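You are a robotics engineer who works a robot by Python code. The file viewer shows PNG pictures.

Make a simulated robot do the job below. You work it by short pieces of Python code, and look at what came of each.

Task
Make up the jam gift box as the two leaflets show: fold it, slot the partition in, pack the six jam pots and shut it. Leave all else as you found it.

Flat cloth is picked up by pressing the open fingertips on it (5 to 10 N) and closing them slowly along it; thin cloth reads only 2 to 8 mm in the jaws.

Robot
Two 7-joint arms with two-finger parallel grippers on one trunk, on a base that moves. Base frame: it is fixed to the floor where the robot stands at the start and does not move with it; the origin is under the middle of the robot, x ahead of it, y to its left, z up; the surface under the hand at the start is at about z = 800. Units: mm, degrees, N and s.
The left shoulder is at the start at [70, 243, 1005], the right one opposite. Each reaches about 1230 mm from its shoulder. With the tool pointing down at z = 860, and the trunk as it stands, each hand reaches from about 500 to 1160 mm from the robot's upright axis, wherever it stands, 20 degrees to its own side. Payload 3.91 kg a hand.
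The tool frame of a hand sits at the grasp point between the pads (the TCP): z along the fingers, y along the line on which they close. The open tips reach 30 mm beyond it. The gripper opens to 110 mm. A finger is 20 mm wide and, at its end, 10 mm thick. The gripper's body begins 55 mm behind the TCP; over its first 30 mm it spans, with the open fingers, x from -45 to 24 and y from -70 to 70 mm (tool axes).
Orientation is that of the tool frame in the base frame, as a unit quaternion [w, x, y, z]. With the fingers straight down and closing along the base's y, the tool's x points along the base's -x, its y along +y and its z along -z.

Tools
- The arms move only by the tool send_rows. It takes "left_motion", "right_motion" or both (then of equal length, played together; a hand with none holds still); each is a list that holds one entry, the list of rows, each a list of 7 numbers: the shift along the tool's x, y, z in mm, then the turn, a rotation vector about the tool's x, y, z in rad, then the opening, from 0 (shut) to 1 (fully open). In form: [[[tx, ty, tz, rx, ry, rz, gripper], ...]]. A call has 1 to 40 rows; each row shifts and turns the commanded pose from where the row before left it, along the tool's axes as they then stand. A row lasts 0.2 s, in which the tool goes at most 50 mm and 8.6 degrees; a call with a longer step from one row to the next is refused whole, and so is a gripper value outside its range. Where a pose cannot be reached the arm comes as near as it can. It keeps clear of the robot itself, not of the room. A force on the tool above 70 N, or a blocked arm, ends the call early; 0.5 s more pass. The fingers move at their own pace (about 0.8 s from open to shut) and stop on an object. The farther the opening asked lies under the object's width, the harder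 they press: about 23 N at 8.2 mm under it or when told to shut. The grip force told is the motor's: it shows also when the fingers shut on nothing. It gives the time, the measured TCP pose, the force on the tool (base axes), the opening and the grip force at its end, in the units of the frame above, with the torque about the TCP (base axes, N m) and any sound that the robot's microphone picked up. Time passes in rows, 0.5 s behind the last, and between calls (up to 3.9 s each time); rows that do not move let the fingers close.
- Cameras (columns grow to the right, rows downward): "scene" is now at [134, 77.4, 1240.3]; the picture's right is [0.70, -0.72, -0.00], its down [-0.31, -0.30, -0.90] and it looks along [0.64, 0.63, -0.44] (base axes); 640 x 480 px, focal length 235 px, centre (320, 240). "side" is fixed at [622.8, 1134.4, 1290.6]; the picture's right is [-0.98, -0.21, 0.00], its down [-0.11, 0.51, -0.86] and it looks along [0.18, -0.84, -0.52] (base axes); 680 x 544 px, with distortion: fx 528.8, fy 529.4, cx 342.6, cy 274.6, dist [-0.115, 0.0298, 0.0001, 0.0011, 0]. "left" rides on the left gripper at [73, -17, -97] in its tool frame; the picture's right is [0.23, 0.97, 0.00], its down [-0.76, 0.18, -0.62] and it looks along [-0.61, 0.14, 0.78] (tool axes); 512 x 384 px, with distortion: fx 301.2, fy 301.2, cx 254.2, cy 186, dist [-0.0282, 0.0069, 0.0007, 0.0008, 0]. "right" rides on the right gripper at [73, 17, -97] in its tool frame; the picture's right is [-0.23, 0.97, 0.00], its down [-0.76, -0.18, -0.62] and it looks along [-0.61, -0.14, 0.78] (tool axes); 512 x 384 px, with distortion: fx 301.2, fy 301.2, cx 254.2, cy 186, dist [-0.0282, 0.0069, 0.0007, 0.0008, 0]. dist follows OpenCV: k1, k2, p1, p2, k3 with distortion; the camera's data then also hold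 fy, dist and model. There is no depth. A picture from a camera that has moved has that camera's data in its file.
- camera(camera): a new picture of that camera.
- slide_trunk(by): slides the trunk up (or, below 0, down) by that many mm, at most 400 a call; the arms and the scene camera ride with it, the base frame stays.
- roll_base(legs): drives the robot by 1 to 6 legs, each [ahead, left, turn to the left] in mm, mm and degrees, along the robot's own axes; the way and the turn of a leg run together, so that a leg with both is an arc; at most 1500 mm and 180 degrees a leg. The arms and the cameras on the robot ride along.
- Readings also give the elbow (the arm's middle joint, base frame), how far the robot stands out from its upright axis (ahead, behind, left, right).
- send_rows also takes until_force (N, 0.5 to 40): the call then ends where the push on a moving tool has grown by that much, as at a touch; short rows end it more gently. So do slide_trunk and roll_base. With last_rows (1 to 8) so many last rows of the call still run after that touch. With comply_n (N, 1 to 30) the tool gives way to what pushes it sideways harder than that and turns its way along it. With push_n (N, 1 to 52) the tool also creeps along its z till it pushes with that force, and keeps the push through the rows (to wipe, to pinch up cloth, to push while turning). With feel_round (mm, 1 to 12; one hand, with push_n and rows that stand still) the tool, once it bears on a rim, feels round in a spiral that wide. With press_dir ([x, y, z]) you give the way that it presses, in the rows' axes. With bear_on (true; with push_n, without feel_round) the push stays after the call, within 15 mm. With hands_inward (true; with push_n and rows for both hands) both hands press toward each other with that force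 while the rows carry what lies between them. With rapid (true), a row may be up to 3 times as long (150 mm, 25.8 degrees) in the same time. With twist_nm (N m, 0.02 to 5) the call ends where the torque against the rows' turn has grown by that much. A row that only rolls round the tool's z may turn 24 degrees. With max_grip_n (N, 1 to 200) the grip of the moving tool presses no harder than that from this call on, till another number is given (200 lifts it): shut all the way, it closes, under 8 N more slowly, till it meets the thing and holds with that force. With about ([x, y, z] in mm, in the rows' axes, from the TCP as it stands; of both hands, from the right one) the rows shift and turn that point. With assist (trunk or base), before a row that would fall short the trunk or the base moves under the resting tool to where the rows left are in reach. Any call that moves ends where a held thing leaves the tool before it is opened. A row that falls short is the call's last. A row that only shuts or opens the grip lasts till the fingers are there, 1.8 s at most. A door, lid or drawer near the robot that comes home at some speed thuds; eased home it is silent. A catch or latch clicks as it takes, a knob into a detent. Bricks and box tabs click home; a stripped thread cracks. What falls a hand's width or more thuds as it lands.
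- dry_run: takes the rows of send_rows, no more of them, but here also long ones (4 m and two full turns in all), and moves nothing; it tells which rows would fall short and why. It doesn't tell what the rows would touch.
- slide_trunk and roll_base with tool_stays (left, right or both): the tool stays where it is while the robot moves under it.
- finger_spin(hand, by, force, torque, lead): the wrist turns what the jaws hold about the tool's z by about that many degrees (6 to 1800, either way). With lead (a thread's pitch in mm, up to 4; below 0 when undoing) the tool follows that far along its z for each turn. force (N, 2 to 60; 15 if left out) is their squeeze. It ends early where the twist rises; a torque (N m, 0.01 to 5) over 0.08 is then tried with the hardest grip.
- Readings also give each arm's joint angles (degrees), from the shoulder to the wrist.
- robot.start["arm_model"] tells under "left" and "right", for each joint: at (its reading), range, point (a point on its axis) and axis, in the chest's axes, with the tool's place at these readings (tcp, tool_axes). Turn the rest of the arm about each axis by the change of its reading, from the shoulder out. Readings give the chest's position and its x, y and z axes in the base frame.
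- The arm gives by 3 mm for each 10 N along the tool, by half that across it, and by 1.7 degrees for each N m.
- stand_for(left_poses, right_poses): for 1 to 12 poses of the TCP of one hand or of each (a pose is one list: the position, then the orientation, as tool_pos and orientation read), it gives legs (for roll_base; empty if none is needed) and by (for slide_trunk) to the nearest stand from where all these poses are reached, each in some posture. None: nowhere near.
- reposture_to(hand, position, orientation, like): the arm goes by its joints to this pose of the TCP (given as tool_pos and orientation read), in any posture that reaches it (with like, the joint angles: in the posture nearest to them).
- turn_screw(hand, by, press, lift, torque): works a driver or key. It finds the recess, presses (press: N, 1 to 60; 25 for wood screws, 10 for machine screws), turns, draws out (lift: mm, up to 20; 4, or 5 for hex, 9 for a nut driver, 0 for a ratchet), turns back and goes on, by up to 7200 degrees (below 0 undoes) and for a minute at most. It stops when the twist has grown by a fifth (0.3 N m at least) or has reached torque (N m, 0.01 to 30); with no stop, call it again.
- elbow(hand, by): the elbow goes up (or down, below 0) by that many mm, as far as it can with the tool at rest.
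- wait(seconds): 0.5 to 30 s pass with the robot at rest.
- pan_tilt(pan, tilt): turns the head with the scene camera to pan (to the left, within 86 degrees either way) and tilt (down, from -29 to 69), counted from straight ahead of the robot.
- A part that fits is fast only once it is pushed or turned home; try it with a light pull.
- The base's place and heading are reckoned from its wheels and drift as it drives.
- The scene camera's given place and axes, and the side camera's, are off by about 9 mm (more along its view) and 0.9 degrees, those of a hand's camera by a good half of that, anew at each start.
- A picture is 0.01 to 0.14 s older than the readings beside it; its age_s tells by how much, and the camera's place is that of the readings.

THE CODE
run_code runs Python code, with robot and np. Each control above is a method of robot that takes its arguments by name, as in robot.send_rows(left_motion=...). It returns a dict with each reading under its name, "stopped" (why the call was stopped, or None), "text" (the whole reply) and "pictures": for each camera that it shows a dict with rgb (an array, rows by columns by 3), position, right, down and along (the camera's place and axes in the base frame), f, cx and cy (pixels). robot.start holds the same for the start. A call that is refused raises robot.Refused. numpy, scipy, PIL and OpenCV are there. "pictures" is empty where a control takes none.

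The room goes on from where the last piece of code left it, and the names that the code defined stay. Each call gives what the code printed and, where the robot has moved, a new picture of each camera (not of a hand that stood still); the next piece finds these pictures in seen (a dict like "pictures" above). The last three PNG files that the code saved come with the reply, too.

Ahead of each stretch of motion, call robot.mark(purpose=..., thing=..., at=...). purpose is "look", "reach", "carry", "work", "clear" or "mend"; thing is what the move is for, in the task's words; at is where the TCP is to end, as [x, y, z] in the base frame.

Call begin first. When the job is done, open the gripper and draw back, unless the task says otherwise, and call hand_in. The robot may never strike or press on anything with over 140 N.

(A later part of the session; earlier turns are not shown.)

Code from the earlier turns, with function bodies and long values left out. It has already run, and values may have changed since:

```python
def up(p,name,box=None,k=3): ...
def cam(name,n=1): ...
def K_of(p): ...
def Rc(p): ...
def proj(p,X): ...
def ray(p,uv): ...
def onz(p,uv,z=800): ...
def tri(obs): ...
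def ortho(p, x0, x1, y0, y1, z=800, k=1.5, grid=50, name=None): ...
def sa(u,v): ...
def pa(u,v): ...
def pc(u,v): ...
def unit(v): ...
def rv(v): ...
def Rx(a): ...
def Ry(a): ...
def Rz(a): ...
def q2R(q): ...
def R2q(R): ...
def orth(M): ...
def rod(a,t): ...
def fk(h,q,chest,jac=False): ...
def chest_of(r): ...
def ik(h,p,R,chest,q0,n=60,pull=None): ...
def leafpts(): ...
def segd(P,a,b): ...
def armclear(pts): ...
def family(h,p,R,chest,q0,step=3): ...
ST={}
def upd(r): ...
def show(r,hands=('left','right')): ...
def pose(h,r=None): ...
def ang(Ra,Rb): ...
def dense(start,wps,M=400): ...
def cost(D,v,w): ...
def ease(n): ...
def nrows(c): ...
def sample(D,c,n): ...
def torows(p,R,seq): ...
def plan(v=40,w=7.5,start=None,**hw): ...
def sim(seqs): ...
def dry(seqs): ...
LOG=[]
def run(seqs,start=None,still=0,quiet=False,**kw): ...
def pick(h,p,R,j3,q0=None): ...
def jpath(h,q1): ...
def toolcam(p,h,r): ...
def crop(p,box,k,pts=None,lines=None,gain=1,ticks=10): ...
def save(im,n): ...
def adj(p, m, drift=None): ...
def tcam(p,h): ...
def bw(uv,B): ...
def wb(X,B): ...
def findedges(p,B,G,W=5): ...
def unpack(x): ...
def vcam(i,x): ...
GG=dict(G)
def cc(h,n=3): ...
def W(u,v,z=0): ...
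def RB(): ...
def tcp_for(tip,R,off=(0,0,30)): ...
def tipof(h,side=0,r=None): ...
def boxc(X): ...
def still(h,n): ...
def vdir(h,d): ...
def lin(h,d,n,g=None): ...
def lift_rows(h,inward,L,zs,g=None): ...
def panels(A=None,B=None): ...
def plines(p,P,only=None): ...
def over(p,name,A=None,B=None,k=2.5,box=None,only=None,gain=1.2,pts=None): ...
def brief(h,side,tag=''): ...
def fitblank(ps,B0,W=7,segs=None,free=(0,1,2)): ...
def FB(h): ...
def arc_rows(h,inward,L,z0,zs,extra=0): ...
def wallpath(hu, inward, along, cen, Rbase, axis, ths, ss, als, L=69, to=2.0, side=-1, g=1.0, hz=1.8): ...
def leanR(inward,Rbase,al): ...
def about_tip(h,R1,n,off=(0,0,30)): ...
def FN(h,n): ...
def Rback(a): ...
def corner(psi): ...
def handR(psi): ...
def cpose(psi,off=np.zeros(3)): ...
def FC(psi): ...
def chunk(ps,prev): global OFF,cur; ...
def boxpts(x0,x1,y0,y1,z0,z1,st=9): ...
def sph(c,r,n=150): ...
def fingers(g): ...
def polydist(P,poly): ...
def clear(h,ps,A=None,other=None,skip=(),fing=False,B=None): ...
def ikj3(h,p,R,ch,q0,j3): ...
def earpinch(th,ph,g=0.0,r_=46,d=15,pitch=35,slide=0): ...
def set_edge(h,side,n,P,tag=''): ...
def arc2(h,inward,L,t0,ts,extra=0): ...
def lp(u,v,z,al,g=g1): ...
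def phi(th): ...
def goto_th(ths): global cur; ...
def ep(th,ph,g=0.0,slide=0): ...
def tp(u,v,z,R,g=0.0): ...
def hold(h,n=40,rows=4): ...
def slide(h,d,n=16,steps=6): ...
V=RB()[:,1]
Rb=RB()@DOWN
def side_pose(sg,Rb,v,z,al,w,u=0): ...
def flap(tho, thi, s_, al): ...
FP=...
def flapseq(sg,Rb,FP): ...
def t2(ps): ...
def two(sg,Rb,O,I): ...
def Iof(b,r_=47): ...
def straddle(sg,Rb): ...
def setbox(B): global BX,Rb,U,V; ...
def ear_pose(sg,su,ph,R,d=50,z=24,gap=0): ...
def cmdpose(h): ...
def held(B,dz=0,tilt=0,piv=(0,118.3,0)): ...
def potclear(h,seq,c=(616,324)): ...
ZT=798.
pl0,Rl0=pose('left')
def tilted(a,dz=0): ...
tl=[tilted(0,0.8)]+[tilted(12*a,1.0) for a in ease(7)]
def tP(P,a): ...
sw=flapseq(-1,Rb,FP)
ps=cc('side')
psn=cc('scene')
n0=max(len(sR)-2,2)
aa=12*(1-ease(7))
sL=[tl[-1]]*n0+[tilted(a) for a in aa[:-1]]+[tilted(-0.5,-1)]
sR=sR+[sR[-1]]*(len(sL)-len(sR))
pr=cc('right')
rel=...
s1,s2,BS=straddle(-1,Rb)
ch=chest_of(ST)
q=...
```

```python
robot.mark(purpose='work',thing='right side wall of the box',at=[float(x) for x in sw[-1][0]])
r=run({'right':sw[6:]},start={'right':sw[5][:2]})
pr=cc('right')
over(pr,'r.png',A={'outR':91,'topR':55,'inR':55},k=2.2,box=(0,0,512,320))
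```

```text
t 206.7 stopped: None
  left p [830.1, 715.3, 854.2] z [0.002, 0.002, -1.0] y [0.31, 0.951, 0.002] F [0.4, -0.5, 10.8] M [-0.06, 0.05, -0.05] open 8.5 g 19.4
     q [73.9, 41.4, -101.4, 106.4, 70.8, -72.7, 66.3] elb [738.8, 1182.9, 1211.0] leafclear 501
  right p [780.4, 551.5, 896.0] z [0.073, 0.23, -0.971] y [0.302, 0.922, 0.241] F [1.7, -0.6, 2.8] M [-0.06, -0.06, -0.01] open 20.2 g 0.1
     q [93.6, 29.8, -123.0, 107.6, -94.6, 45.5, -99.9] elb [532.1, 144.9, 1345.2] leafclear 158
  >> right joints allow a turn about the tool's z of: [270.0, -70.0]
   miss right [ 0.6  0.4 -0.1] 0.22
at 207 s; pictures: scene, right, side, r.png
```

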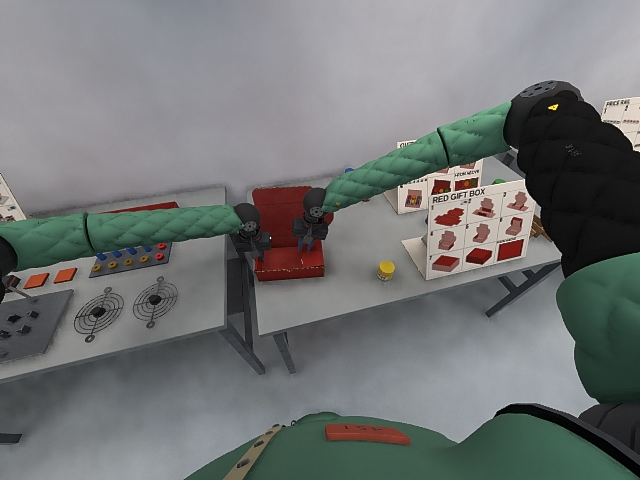

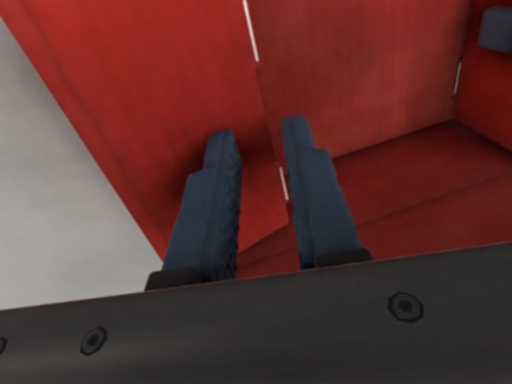

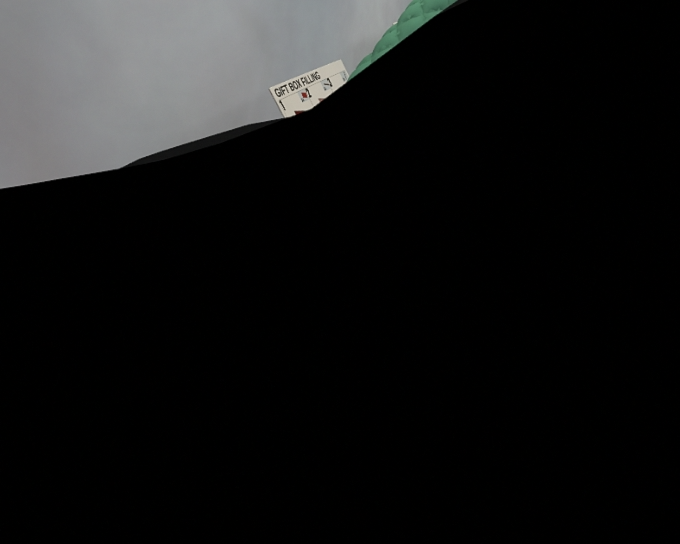

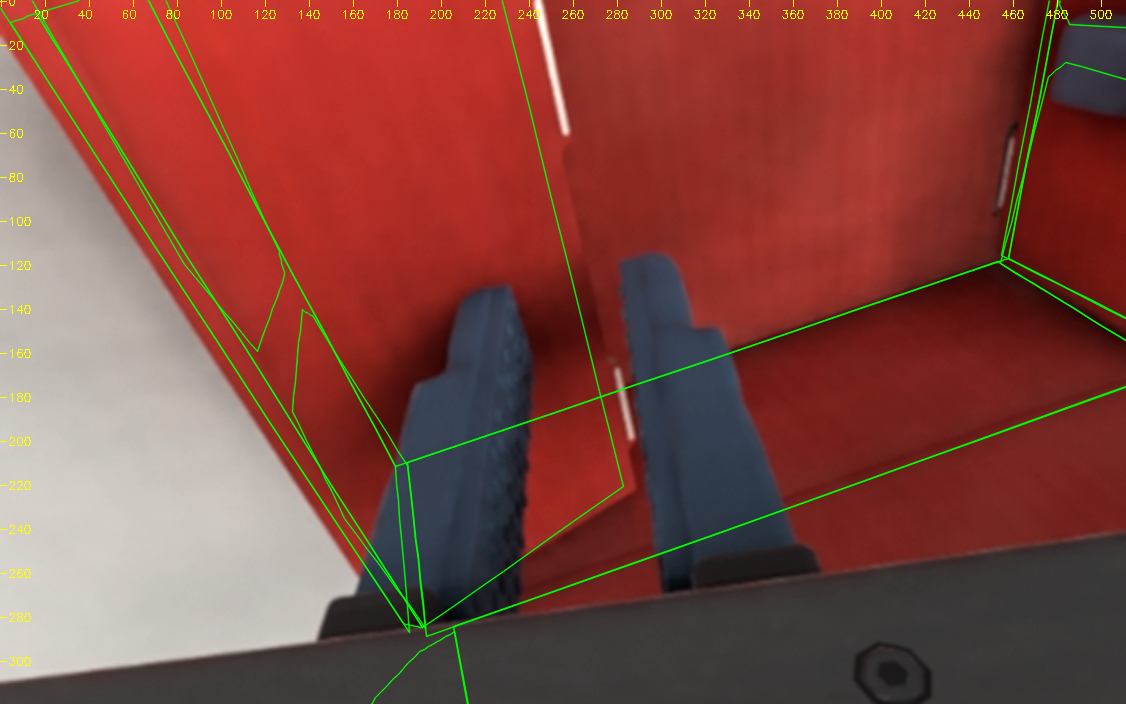

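```python
robot.mark(purpose='reach',thing='right side wall of the box',at=[float(x) for x in rel['right'][-1][0]])
r=run(rel,start={'right':sw[-1][:2]})
pr=cc('right')
over(pr,'r.png',A={'outR':58,'topR':33,'inR':33},k=2.2,box=(0,0,512,320))
```

```text
t 209.2 stopped: None
  left p [829.5, 715.2, 854.0] z [0.001, 0.004, -1.0] y [0.31, 0.951, 0.004] F [0.3, 1.7, 7.8] M [-0.12, -0.3, 0.04] open 8.5 g 18.8
     q [74.5, 41.7, -101.2, 106.9, 71.3, -73.4, 66.3] elb [736.4, 1184.5, 1204.2] leafclear 500
  right p [748.2, 453.0, 943.7] z [0.218, 0.672, -0.707] y [0.217, 0.673, 0.707] F [0.8, -0.6, 0.1] M [0.02, -0.02, 0.04] open 109.8 g 0.1
     q [83.1, 53.3, -109.0, 112.1, -69.5, 31.6, -138.9] elb [355.2, 13.9, 1270.5] leafclear 60
  >> right joints allow a turn about the tool's z of: [360.0, -30.0]
   miss right [ 0.1 -0.   0.6] 0.06
at 209 s; pictures: scene, right, side, r.png
```

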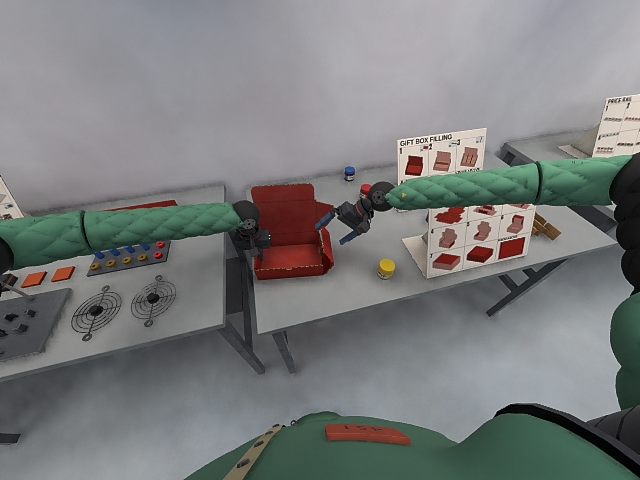

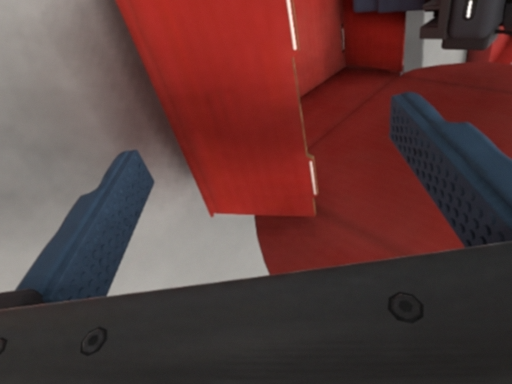

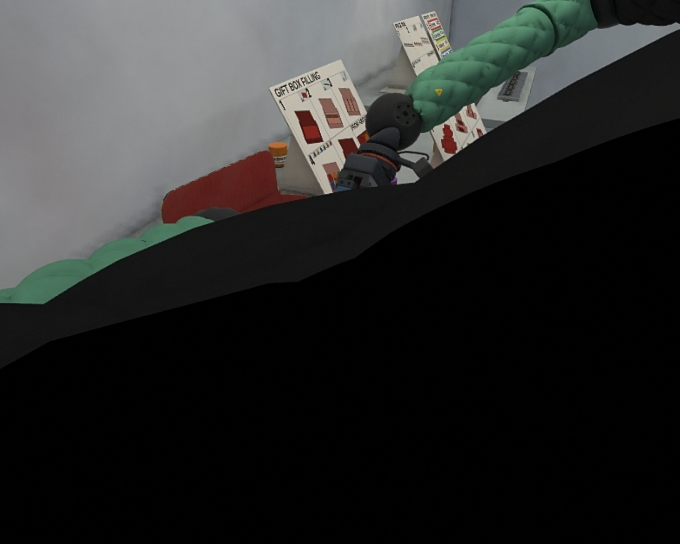

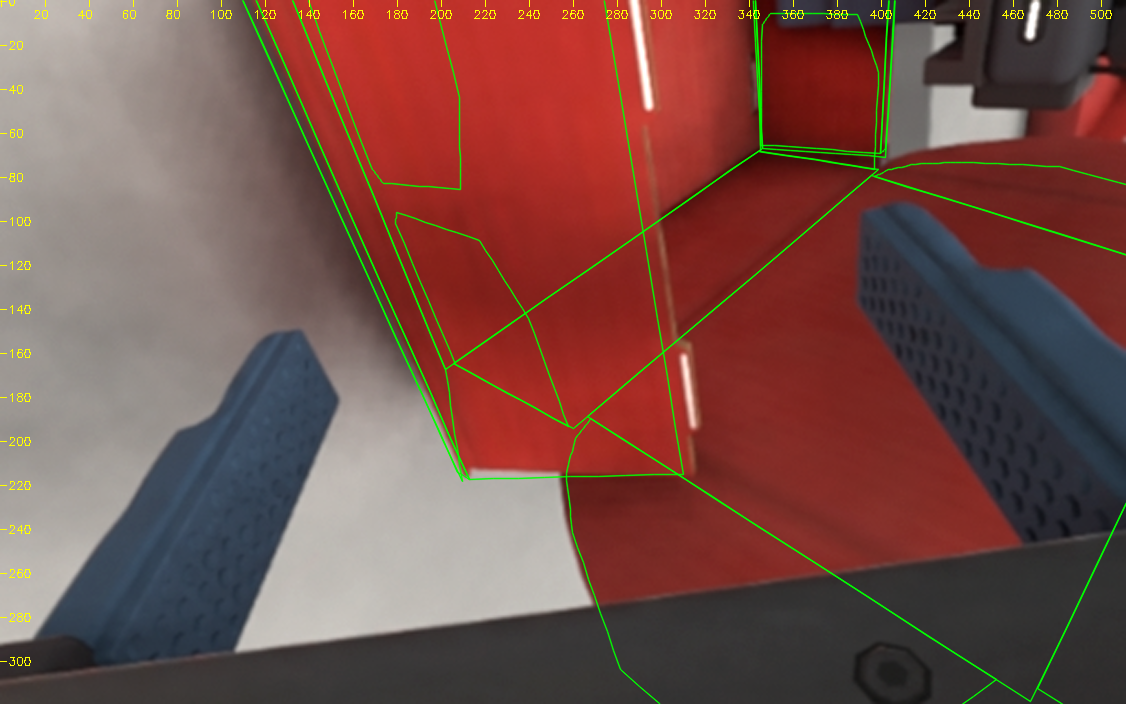

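```python
robot.mark(purpose='work',thing='right side wall of the box',at=[float(x) for x in s2[-1][0]])
r=run({'right':s1+s2},start={'right':rel['right'][-1][:2]})
pr=cc('right'); pl=cc('left')
over(pr,'r.png',A={'outR':90,'topR':90,'inR':90},k=2.2,box=(0,0,512,320))
print(s2[-1][2]*110)
```

```text
t 214.3 stopped: None
  left p [830.2, 714.5, 852.2] z [0.002, 0.002, -1.0] y [0.31, 0.951, 0.002] F [-2.3, -2.9, 9.2] M [0.04, 0.32, -0.03] open 8.5 g 19.0
     q [74.3, 41.5, -101.3, 106.7, 71.1, -73.0, 66.3] elb [738.8, 1185.2, 1207.6] leafclear 501
  right p [766.0, 504.1, 860.5] z [0.005, 0.021, -1.0] y [0.308, 0.951, 0.022] F [3.4, 9.1, 11.6] M [0.79, -0.28, 0.01] open 21.0 g 20.8
     q [93.5, 29.0, -126.2, 106.4, -97.8, 54.6, -98.2] elb [534.4, 148.8, 1337.6] leafclear 145
  >> right joints allow a turn about the tool's z of: [270.0, -70.0]
   miss right [3.3 5.8 6.5] 1.27
11.0
at 214 s; pictures: scene, right, side, r.png
```

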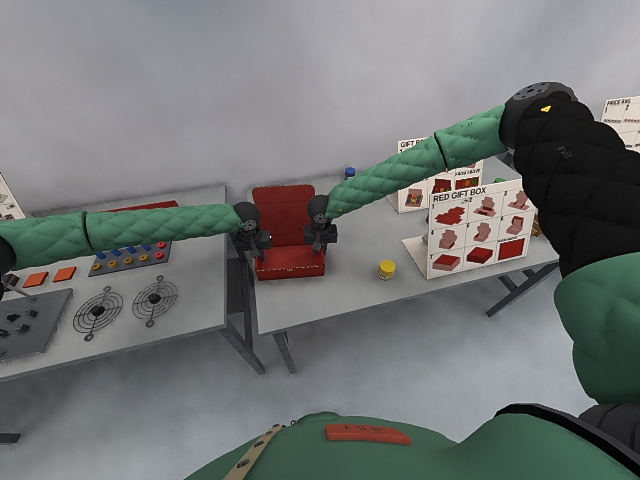

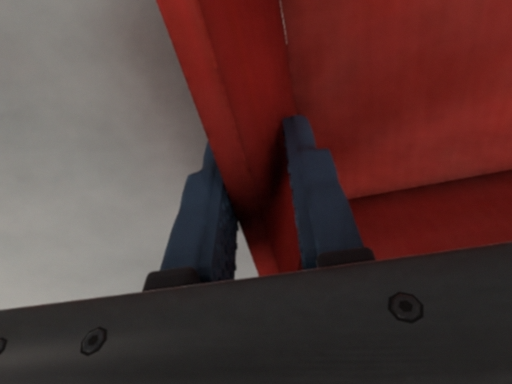

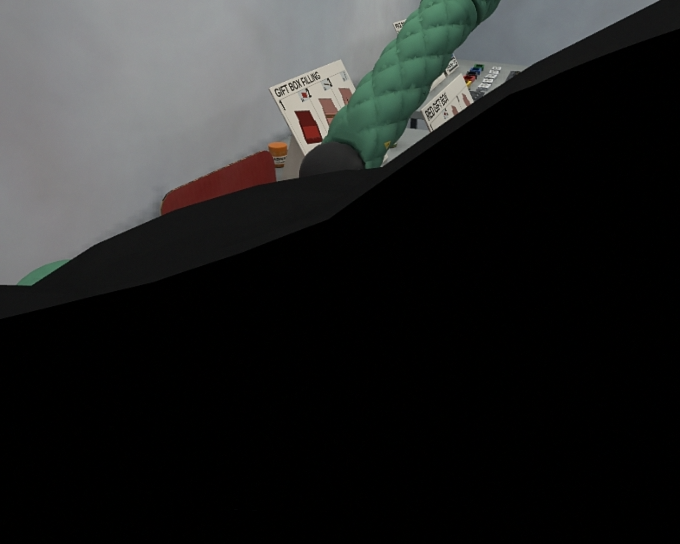

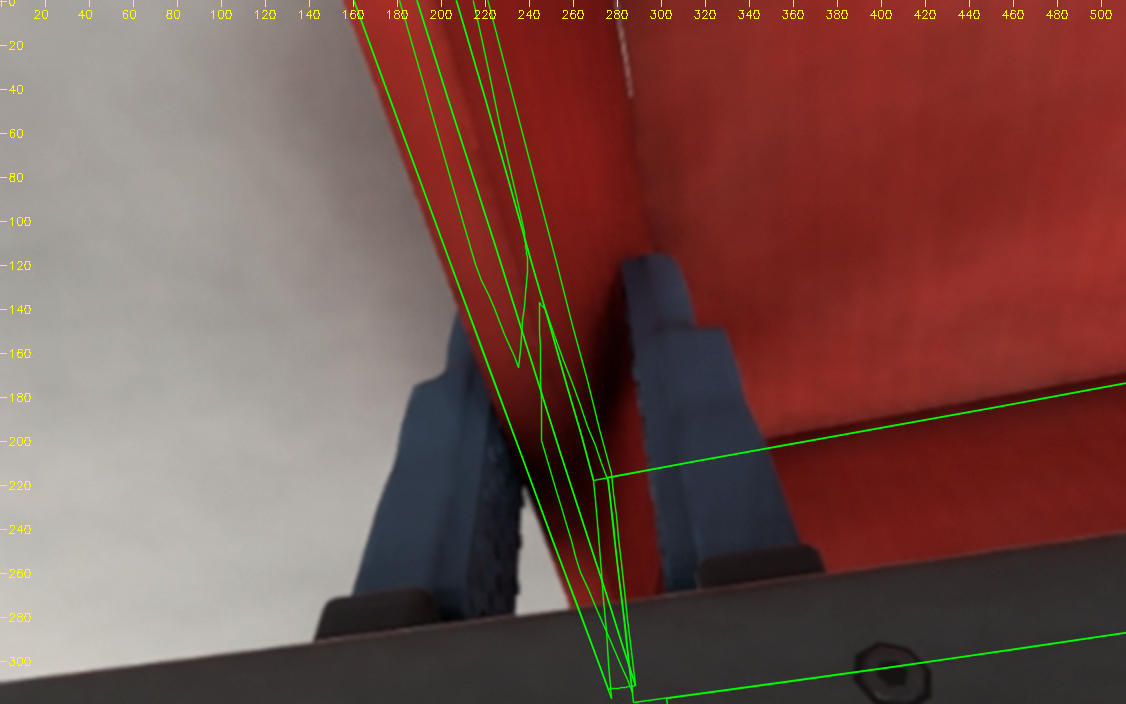

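```python
p0,R0,_=s2[-1]
print(boxc(p0),boxc(pose('right')[0]))
pR=W(0,-114,boxc(p0)[2]+5)
sq=[(p0+(pR-p0)*e,R0,0.0) for e in (0.4,0.8,1,1,1,1)]
r=run({'right':sq},start={'right':(p0,R0)})
pr=cc('right'); pl=cc('left')
over(pr,'r.png',A={'outR':90,'topR':90,'inR':90},k=2.2,box=(0,0,512,320))
```

```text
[  -0.  -114.8   56. ] [   1.3 -108.2   62.5]
t 215.8 stopped: None
  left p [829.1, 713.6, 854.2] z [0.002, -0.0, -1.0] y [0.31, 0.951, 0.0] F [-3.0, -5.8, 8.7] M [-0.11, -0.08, 0.07] open 8.5 g 18.7
     q [74.2, 41.4, -101.3, 106.7, 71.1, -72.9, 66.4] elb [738.8, 1185.2, 1207.6] leafclear 500
  right p [763.4, 503.5, 860.8] z [0.003, 0.018, -1.0] y [0.308, 0.951, 0.018] F [1.6, 8.4, 1.4] M [0.63, -0.21, 0.0] open 20.9 g 20.2
     q [93.6, 29.0, -126.3, 106.4, -97.7, 54.9, -98.2] elb [536.5, 150.7, 1340.0] leafclear 144
  >> right joints allow a turn about the tool's z of: [270.0, -70.0]
   miss right [0.4 4.5 1.8] 1.03
at 216 s; pictures: scene, side, r.png
```

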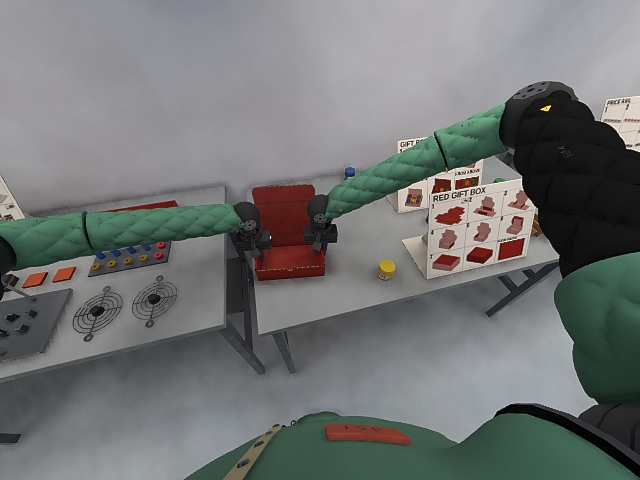

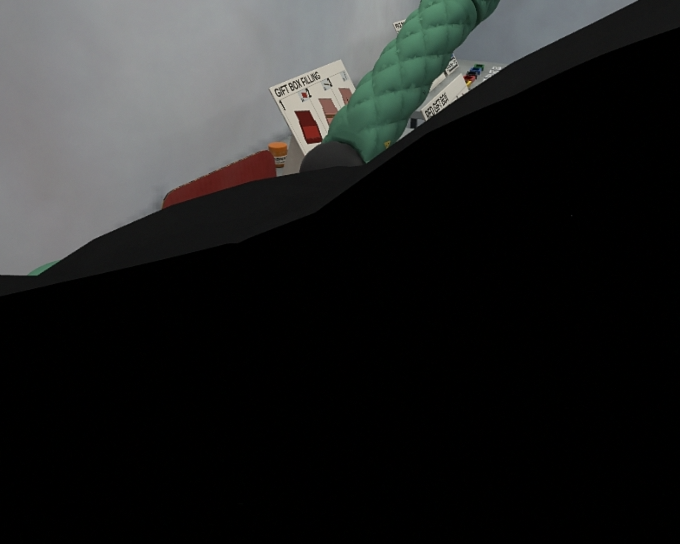

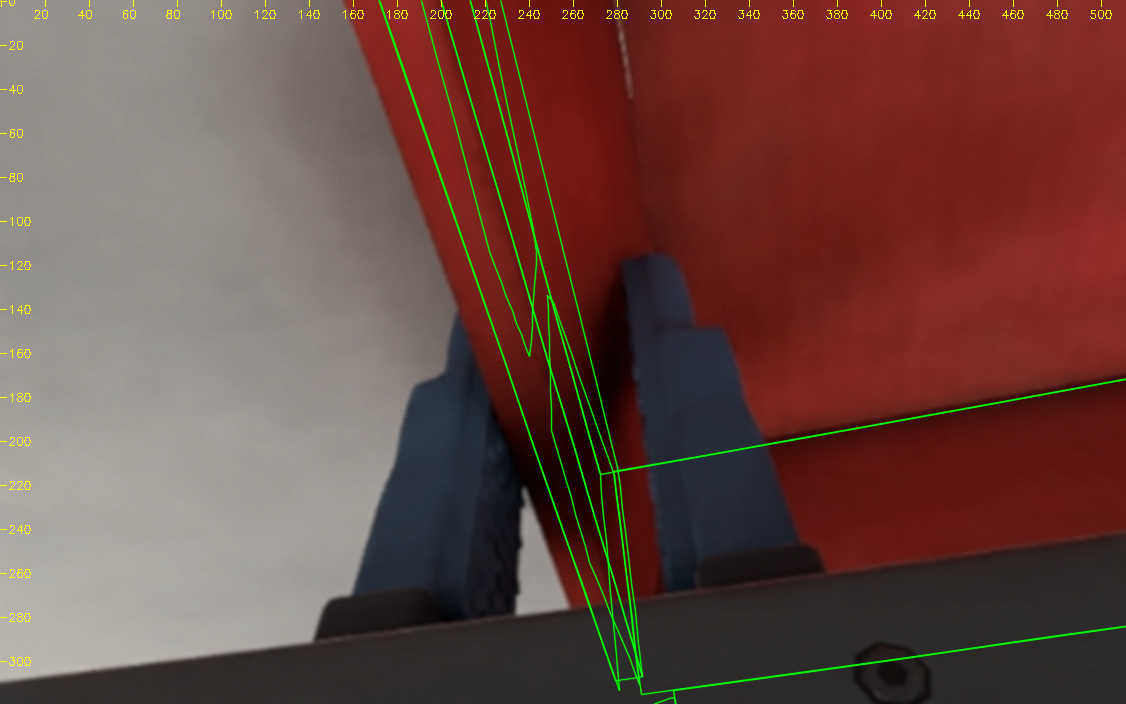

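```python
for L in LOG:
    if 135<L['time']<185 or L['time']>205:
        print(L['time'],'L',L['left_tool_pos'],L['left_ft_force'],L['left_moment'],L['left_opening'],L['left_gripper_force'],'| R',L['right_tool_pos'],L['right_ft_force'],L['right_opening'])
pr=cc('right',6); pl=cc('left',6); psn=cc('scene',6)
up(pr,'r.png',(130,0,400,290),4); up(pl,'l.png',(0,0,512,384),2); up(psn,'sc.png',(230,170,360,300),8)
```

```text
135.3 L [829.1, 633.5, 856.5] [-3.4, -3.6, 2.7] [-0.06, 0.53, -0.13] 3.1 22.9 | R [748.2, 418.5, 833.5] [2.7, -6.4, 45.2] 0.0
136.6 L [820.7, 633.6, 852.5] [-0.6, -3.5, 2.8] [0.09, 0.57, -0.14] 3.8 23.1 | R [748.2, 418.5, 833.5] [1.7, -7.2, 45.7] 0.0
139.1 L [861.9, 631.4, 865.1] [-4.7, -0.3, 0.0] [0.04, 0.31, -0.13] 2.5 22.8 | R [750.1, 418.0, 833.9] [1.3, -6.5, 45.8] 0.0
143.2 L [865.9, 688.5, 905.5] [0.3, 0.4, 0.2] [-0.01, -0.02, -0.02] 55.3 0.1 | R [750.1, 418.1, 833.9] [1.0, -8.4, 45.6] 0.0
149.1 L [806.5, 596.2, 844.4] [-0.5, 0.6, -0.7] [0.01, -0.01, 0.04] 0.4 17.1 | R [750.1, 418.2, 833.8] [1.2, -6.0, 45.0] 0.0
152.1 L [685.6, 671.6, 845.2] [0.5, 0.2, -0.3] [-0.02, 0.0, -0.01] 0.4 16.5 | R [750.1, 418.3, 833.8] [1.0, -7.3, 46.3] 0.0
155.0 L [752.1, 600.3, 845.4] [1.4, 0.6, 0.5] [0.0, -0.03, 0.03] 0.4 16.6 | R [750.0, 418.3, 833.9] [1.0, -5.3, 46.1] 0.0
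157.4 L [783.5, 777.1, 895.5] [0.0, -0.4, 0.9] [0.0, 0.02, -0.03] 55.1 0.0 | R [750.1, 418.4, 833.9] [1.2, -8.6, 45.2] 0.0
161.8 L [794.5, 731.0, 846.9] [-0.8, 0.6, 1.3] [0.03, -0.04, 0.04] 109.5 0.7 | R [748.1, 445.5, 834.3] [-4.8, -7.0, 38.8] 0.0
165.4 L [784.3, 616.5, 954.0] [0.6, 1.6, -0.4] [0.03, -0.02, -0.01] 19.9 0.7 | R [748.2, 445.5, 834.3] [-3.6, -7.3, 38.6] 0.0
167.5 L [778.4, 566.7, 898.3] [1.2, 2.3, 5.4] [0.11, -0.04, 0.0] 19.6 0.2 | R [748.2, 445.4, 834.3] [-3.5, -4.8, 38.7] 0.0
170.0 L [788.0, 669.7, 945.9] [0.9, -1.3, -1.2] [0.01, 0.02, 0.01] 109.5 0.1 | R [748.2, 445.6, 834.3] [-3.9, -7.8, 38.0] 0.0
174.0 L [782.3, 605.2, 870.6] [0.4, -0.2, 2.4] [-0.05, -0.01, -0.02] 43.9 0.9 | R [748.2, 445.5, 834.3] [-2.5, -5.5, 38.9] 0.0
176.7 L [784.1, 621.6, 858.4] [0.0, -0.4, 17.5] [0.01, -0.19, 0.1] 8.6 23.8 | R [748.2, 445.6, 834.3] [-1.7, -4.3, 38.2] 0.0
180.6 L [783.9, 620.7, 856.2] [-0.2, -0.4, 2.1] [-0.05, -0.39, 0.07] 8.7 18.8 | R [748.3, 445.6, 834.3] [-2.7, -3.9, 38.8] 0.0
182.1 L [784.2, 620.3, 856.2] [1.1, 1.3, 2.4] [0.06, 0.27, -0.05] 8.7 19.4 | R [746.4, 445.3, 853.1] [-0.5, 0.5, -1.2] 0.0
184.4 L [830.9, 716.5, 855.2] [-0.6, -0.3, 0.3] [-0.03, 0.02, -0.01] 8.7 19.0 | R [747.4, 445.4, 852.1] [0.7, -0.5, 0.0] 0.0
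206.7 L [830.1, 715.3, 854.2] [0.4, -0.5, 10.8] [-0.06, 0.05, -0.05] 8.5 19.4 | R [780.4, 551.5, 896.0] [1.7, -0.6, 2.8] 20.2
209.2 L [829.5, 715.2, 854.0] [0.3, 1.7, 7.8] [-0.12, -0.3, 0.04] 8.5 18.8 | R [748.2, 453.0, 943.7] [0.8, -0.6, 0.1] 109.8
214.3 L [830.2, 714.5, 852.2] [-2.3, -2.9, 9.2] [0.04, 0.32, -0.03] 8.5 19.0 | R [766.0, 504.1, 860.5] [3.4, 9.1, 11.6] 21.0
215.8 L [829.1, 713.6, 854.2] [-3.0, -5.8, 8.7] [-0.11, -0.08, 0.07] 8.5 18.7 | R [763.4, 503.5, 860.8] [1.6, 8.4, 1.4] 20.9
at 216 s; pictures: r.png, l.png, sc.png
```

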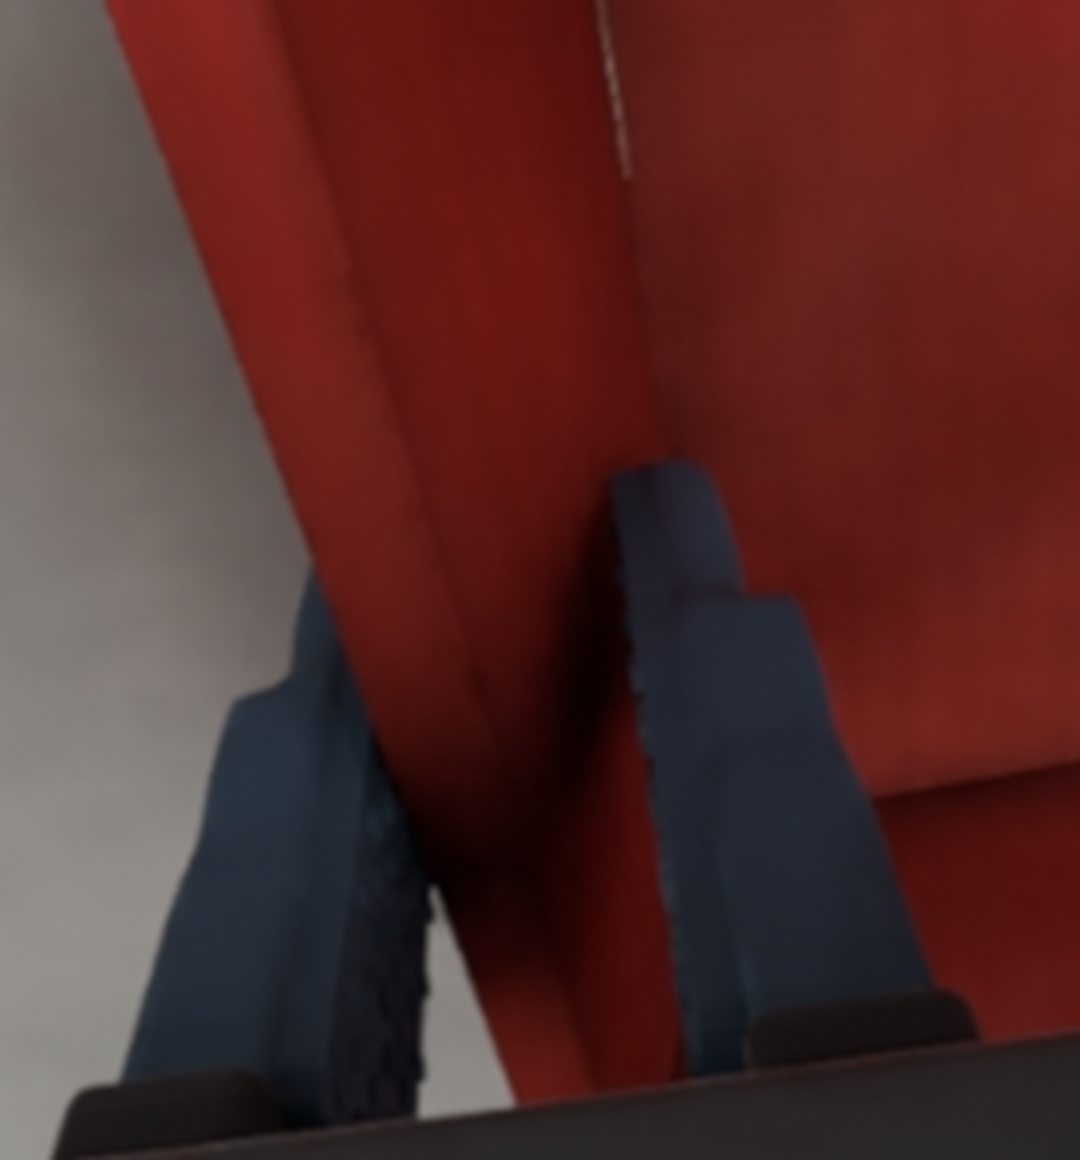

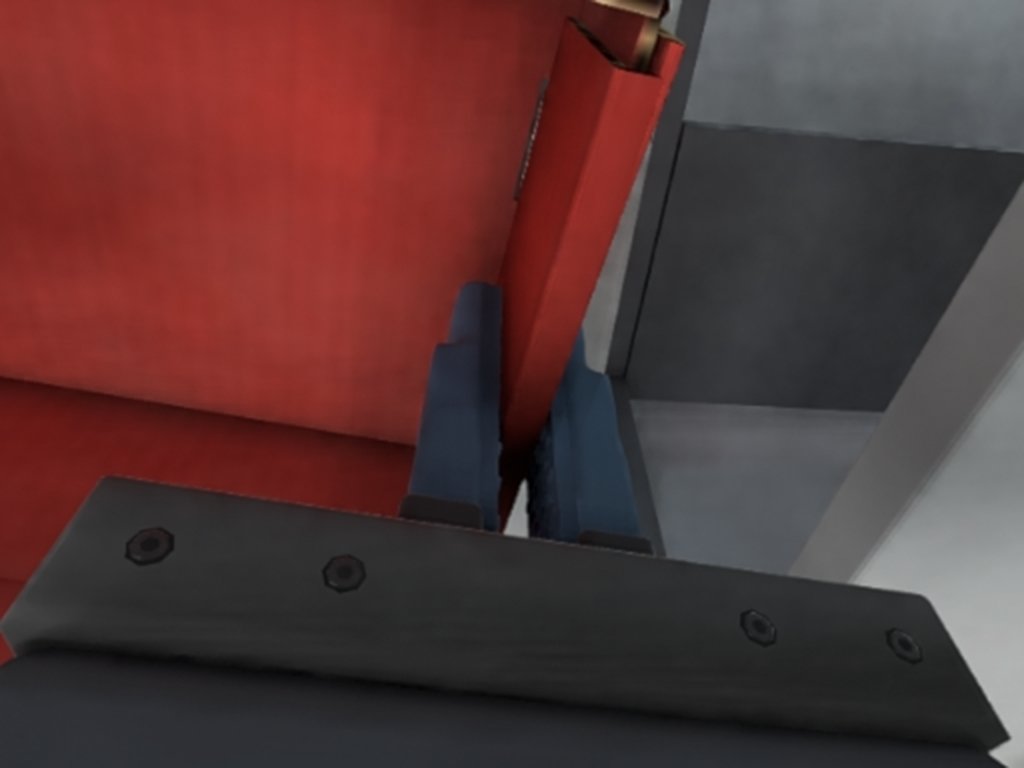

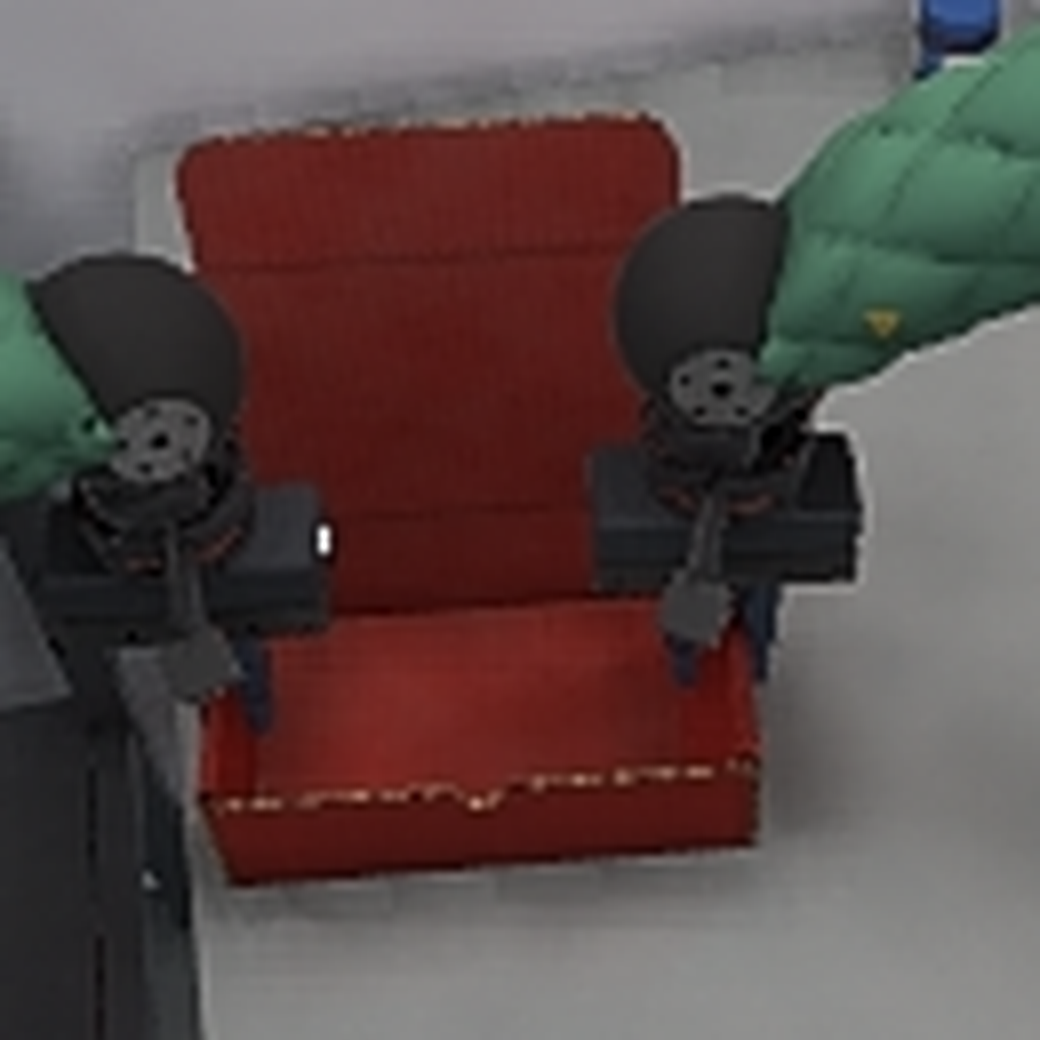

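```python
print(GG)
for uv in [(280,0),(286.7,44.5),(295,110)]:
    print(uv,boxc(onz(pr,uv,ZT+3)),boxc(onz(pr,uv,ZT+5)))
for uv in [(130+105/4,0),(130+315/4,570/4),(130+515/4,1100/4),(130+270/4,0),(130+480/4,670/4),(130+597/4,1090/4)]:
    print(uv,boxc(onz(pr,uv,ZT+73)),boxc(onz(pr,uv,ZT+70)))
print('back floor edge',[boxc(onz(pr,uv,ZT+3)) for uv in [(350,200),(510,172)]])
print('left cam')
ZT=800.5
for uv in [(546/2,85/2),(517/2,197/2),(568/2,18/2),(500/2,280/2)]:
    print(uv,boxc(onz(pl,uv,ZT+3)))
for uv in [(684/2,42/2),(660/2,76/2),(615/2,68/2),(550/2,410/2),(510/2,400/2)]:
    print(uv,boxc(onz(pl,uv,ZT+73)),boxc(onz(pl,uv,ZT+70)))
print('back floor edge',[boxc(onz(pl,uv,ZT+3)) for uv in [(0,189),(207,222)]])
ZT=798
print(boxc(pose('left')[0]),boxc(pose('right')[0]))
up(pl,'l.png',(220,0,380,200),6); up(pr,'r.png',(140,0,330,150),6)
```

```text
{'a': np.float64(74.4845644904776), 'uf': np.float64(143.65999760765322), 'ul': np.float64(143.49165061407632), 'uk': np.float64(288.9826589562289), 'ut': np.float64(352.0168660398842), 'b': np.float64(116.78470147867385), 'be': np.float64(112.4718629764806), 've': 182.5, 'v1': np.float64(186.0), 'v2': 192, 'vi': np.float64(259.27927442803787), 'ui': np.float64(70.21705252065833), 'vl': np.float64(104.93876294306045), 'vw': np.float64(165.05708914851496), 'vt': np.float64(100.56078865461464)}
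Traceback (most recent call last):
  File "code85", line 3, in <module>
    print(uv,boxc(onz(pr,uv,ZT+3)),boxc(onz(pr,uv,ZT+5)))
             ~~~~^^^^^^^^^^^^^^^^^
  File "code18", line 14, in boxc
    def boxc(X): return np.r_[wb(np.array(X,float),BX)[0],X[2]-ZT]
                                                          ~^^^
IndexError: index 2 is out of bounds for axis 0 with size 1
at 216 s; pictures: none, as the robot has not moved
```

```python
def bz(p,uv,z): return boxc(np.array(onz(p,uv,ZT+z)).reshape(-1)[:3])
for uv in [(280,0),(286.7,44.5),(295,110)]:
    print(uv,bz(pr,uv,3),bz(pr,uv,5))
for uv in [(130+105/4,0),(130+315/4,570/4),(130+515/4,1100/4),(130+270/4,0),(130+480/4,670/4),(130+597/4,1090/4)]:
    print(uv,bz(pr,uv,73),bz(pr,uv,70))
print('back floor edge',[bz(pr,uv,3) for uv in [(350,200),(510,172)]])
print('left cam')
ZT=800.5
for uv in [(546/2,85/2),(517/2,197/2),(568/2,18/2),(500/2,280/2)]:
    print(uv,bz(pl,uv,3))
for uv in [(684/2,42/2),(660/2,76/2),(615/2,68/2),(550/2,410/2),(510/2,400/2)]:
    print(uv,bz(pl,uv,73),bz(pl,uv,70))
print('back floor edge',[bz(pl,uv,3) for uv in [(0,189),(207,222)]])
ZT=798
print(boxc(pose('left')[0]),boxc(pose('right')[0]))
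up(pl,'l.png',(220,0,380,200),6); up(pr,'r.png',(140,0,330,150),6)
```

```text
(280, 0) [-47.8 -89.5   3. ] [-48.  -89.7   5. ]
(286.7, 44.5) [-29.9 -89.7   3. ] [-30.4 -89.8   5. ]
(295, 110) [  2.4 -90.8   3. ] [  1.4 -90.9   5. ]
(156.25, 0) [ -63.2 -119.6   73. ] [ -63.1 -120.5   70. ]
(208.75, 142.5) [ -27.  -119.9   73. ] [ -25.4 -120.7   70. ]
(258.75, 275.0) [  38.2 -119.9   73. ] [  42.4 -120.8   70. ]
(197.5, 0) [ -61.1 -111.    73. ] [ -60.9 -111.5   70. ]
(250.0, 167.5) [ -15.7 -110.5   73. ] [ -13.7 -111.    70. ]
(279.25, 272.5) [  38.6 -111.3   73. ] [  42.8 -111.9   70. ]
back floor edge [array([ 72. , -65.3,   3. ]), array([72.9, 31.9,  3. ])]
left cam
(273.0, 42.5) [-55.3 107.2   3. ]
(258.5, 98.5) [-27.4 106.9   3. ]
(284.0, 9.0) [-69.7 108.3   3. ]
(250.0, 140.0) [ -2.5 107.9   3. ]
(342.0, 21.0) [-77.9 114.7  73. ] [-77.6 115.6  70. ]
(330.0, 38.0) [-73.7 113.3  73. ] [-73.2 114.1  70. ]
(307.5, 34.0) [-73.3 107.5  73. ] [-72.8 108.2  70. ]
(275.0, 205.0) [-17.3 114.6  73. ] [-14.8 115.5  70. ]
(255.0, 200.0) [-18.  107.1  73. ] [-15.5 107.7  70. ]
back floor edge [array([ 68.7, -43.7,   3. ]), array([68. , 92.5,  3. ])]
[ -3.  110.5  56.2] [  -1.  -109.6   62.8]
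at 216 s; pictures: l.png, r.png
```

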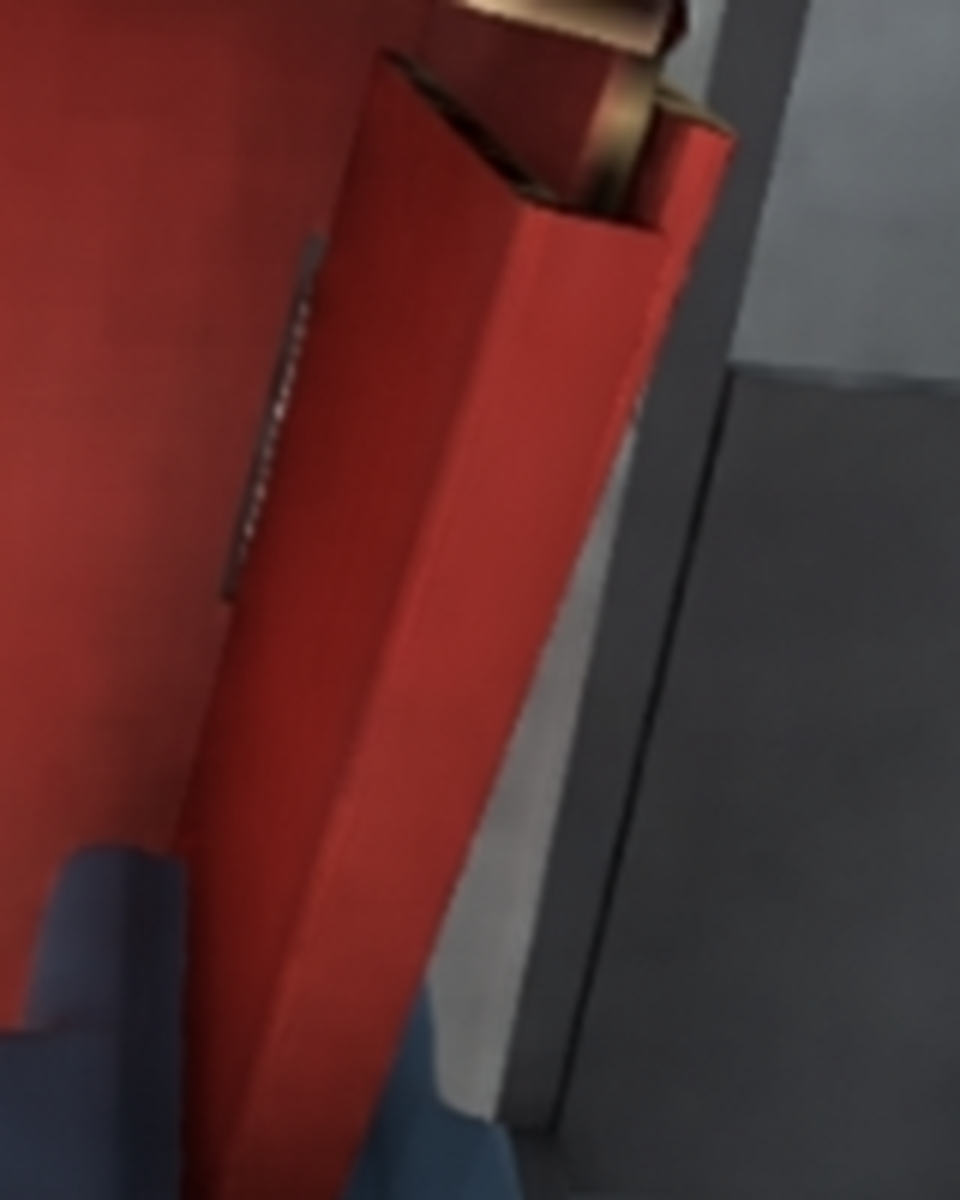

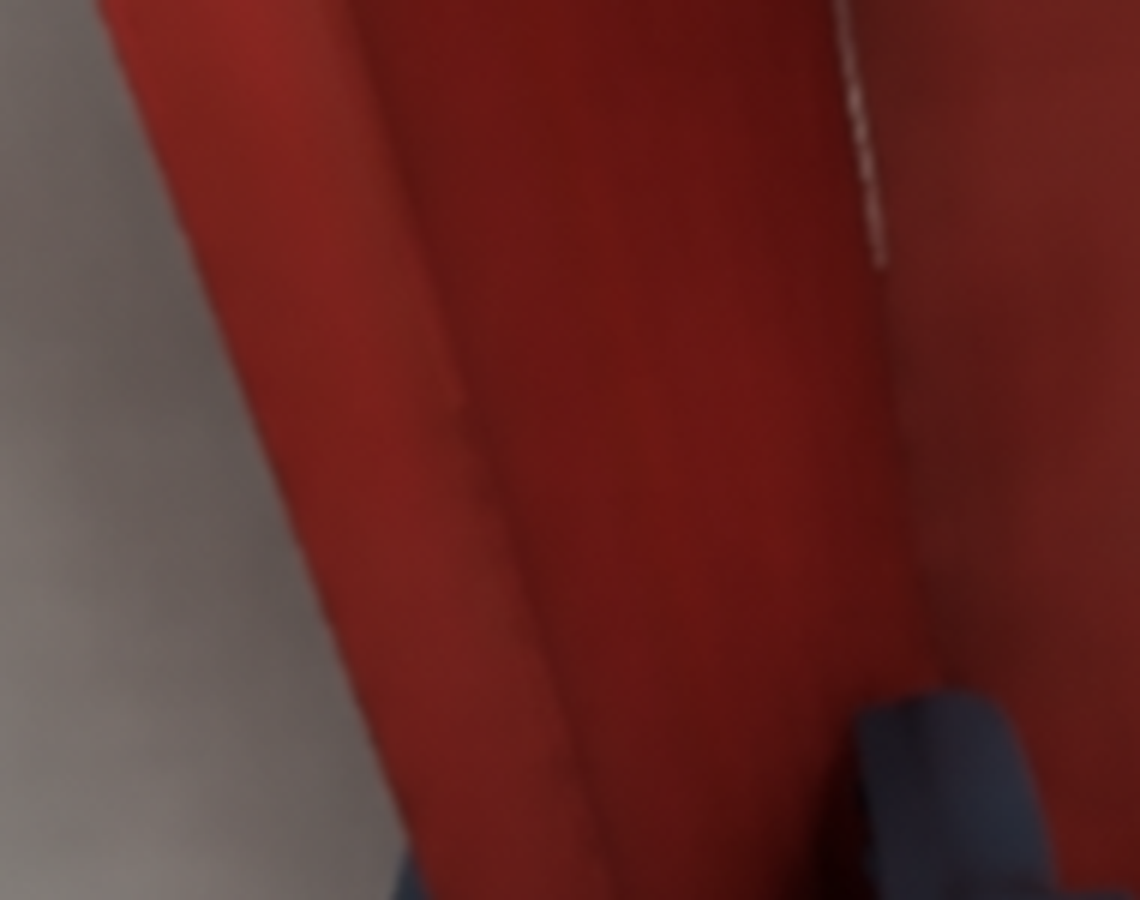

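```python
print([L['time'] for L in LOG if 'click' in L['text']])
wp=[(-108,61,26),(-105,57,31),(-104,48,33),(-104,41,33),(-104,40,33),(-107,40.5,26),(-110,41.5,19),(-113,42.5,10),(-115,43.5,0),(-115,44,0),(-115,44,0),(-115,44,0)]
sq2=[(W(0,v,z),R0,w/110) for v,z,w in wp]
print(clear('right',sq2[4],A={'outR':90,'topR':90,'inR':90},skip=('outR','topR','inR','efR','ebR')))
robot.mark(purpose='work',thing='right side wall of the box',at=[float(x) for x in sq2[-1][0]])
r=run({'right':sq2},start={'right':(pR,R0)})
pr=cc('right',5); up(pr,'r.png',(130,0,400,290),4)
```

```text
[]
body topR 22 | fing base 7 | table 95/10.0 | hand 79
t 218.5 stopped: None
  left p [830.4, 714.9, 852.9] z [0.002, -0.002, -1.0] y [0.312, 0.95, -0.002] F [0.0, -2.2, 10.2] M [-0.18, 0.03, -0.09] open 8.5 g 19.1
     q [74.6, 41.7, -101.2, 107.1, 71.4, -73.1, 66.3] elb [734.5, 1185.8, 1204.3] leafclear 501
  right p [763.2, 499.3, 841.3] z [-0.003, -0.004, -1.0] y [0.31, 0.951, -0.004] F [0.4, 0.7, -2.4] M [-0.34, 0.09, 0.03] open 9.1 g 21.7
     q [93.5, 28.0, -127.8, 105.8, -98.2, 54.7, -97.5] elb [540.2, 155.7, 1331.9] leafclear 137
  >> right joints allow a turn about the tool's z of: [280.0, -70.0]
   miss right [ 0.5  1.2 -0.7] 0.3
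at 219 s; pictures: scene, right, side, r.png
```

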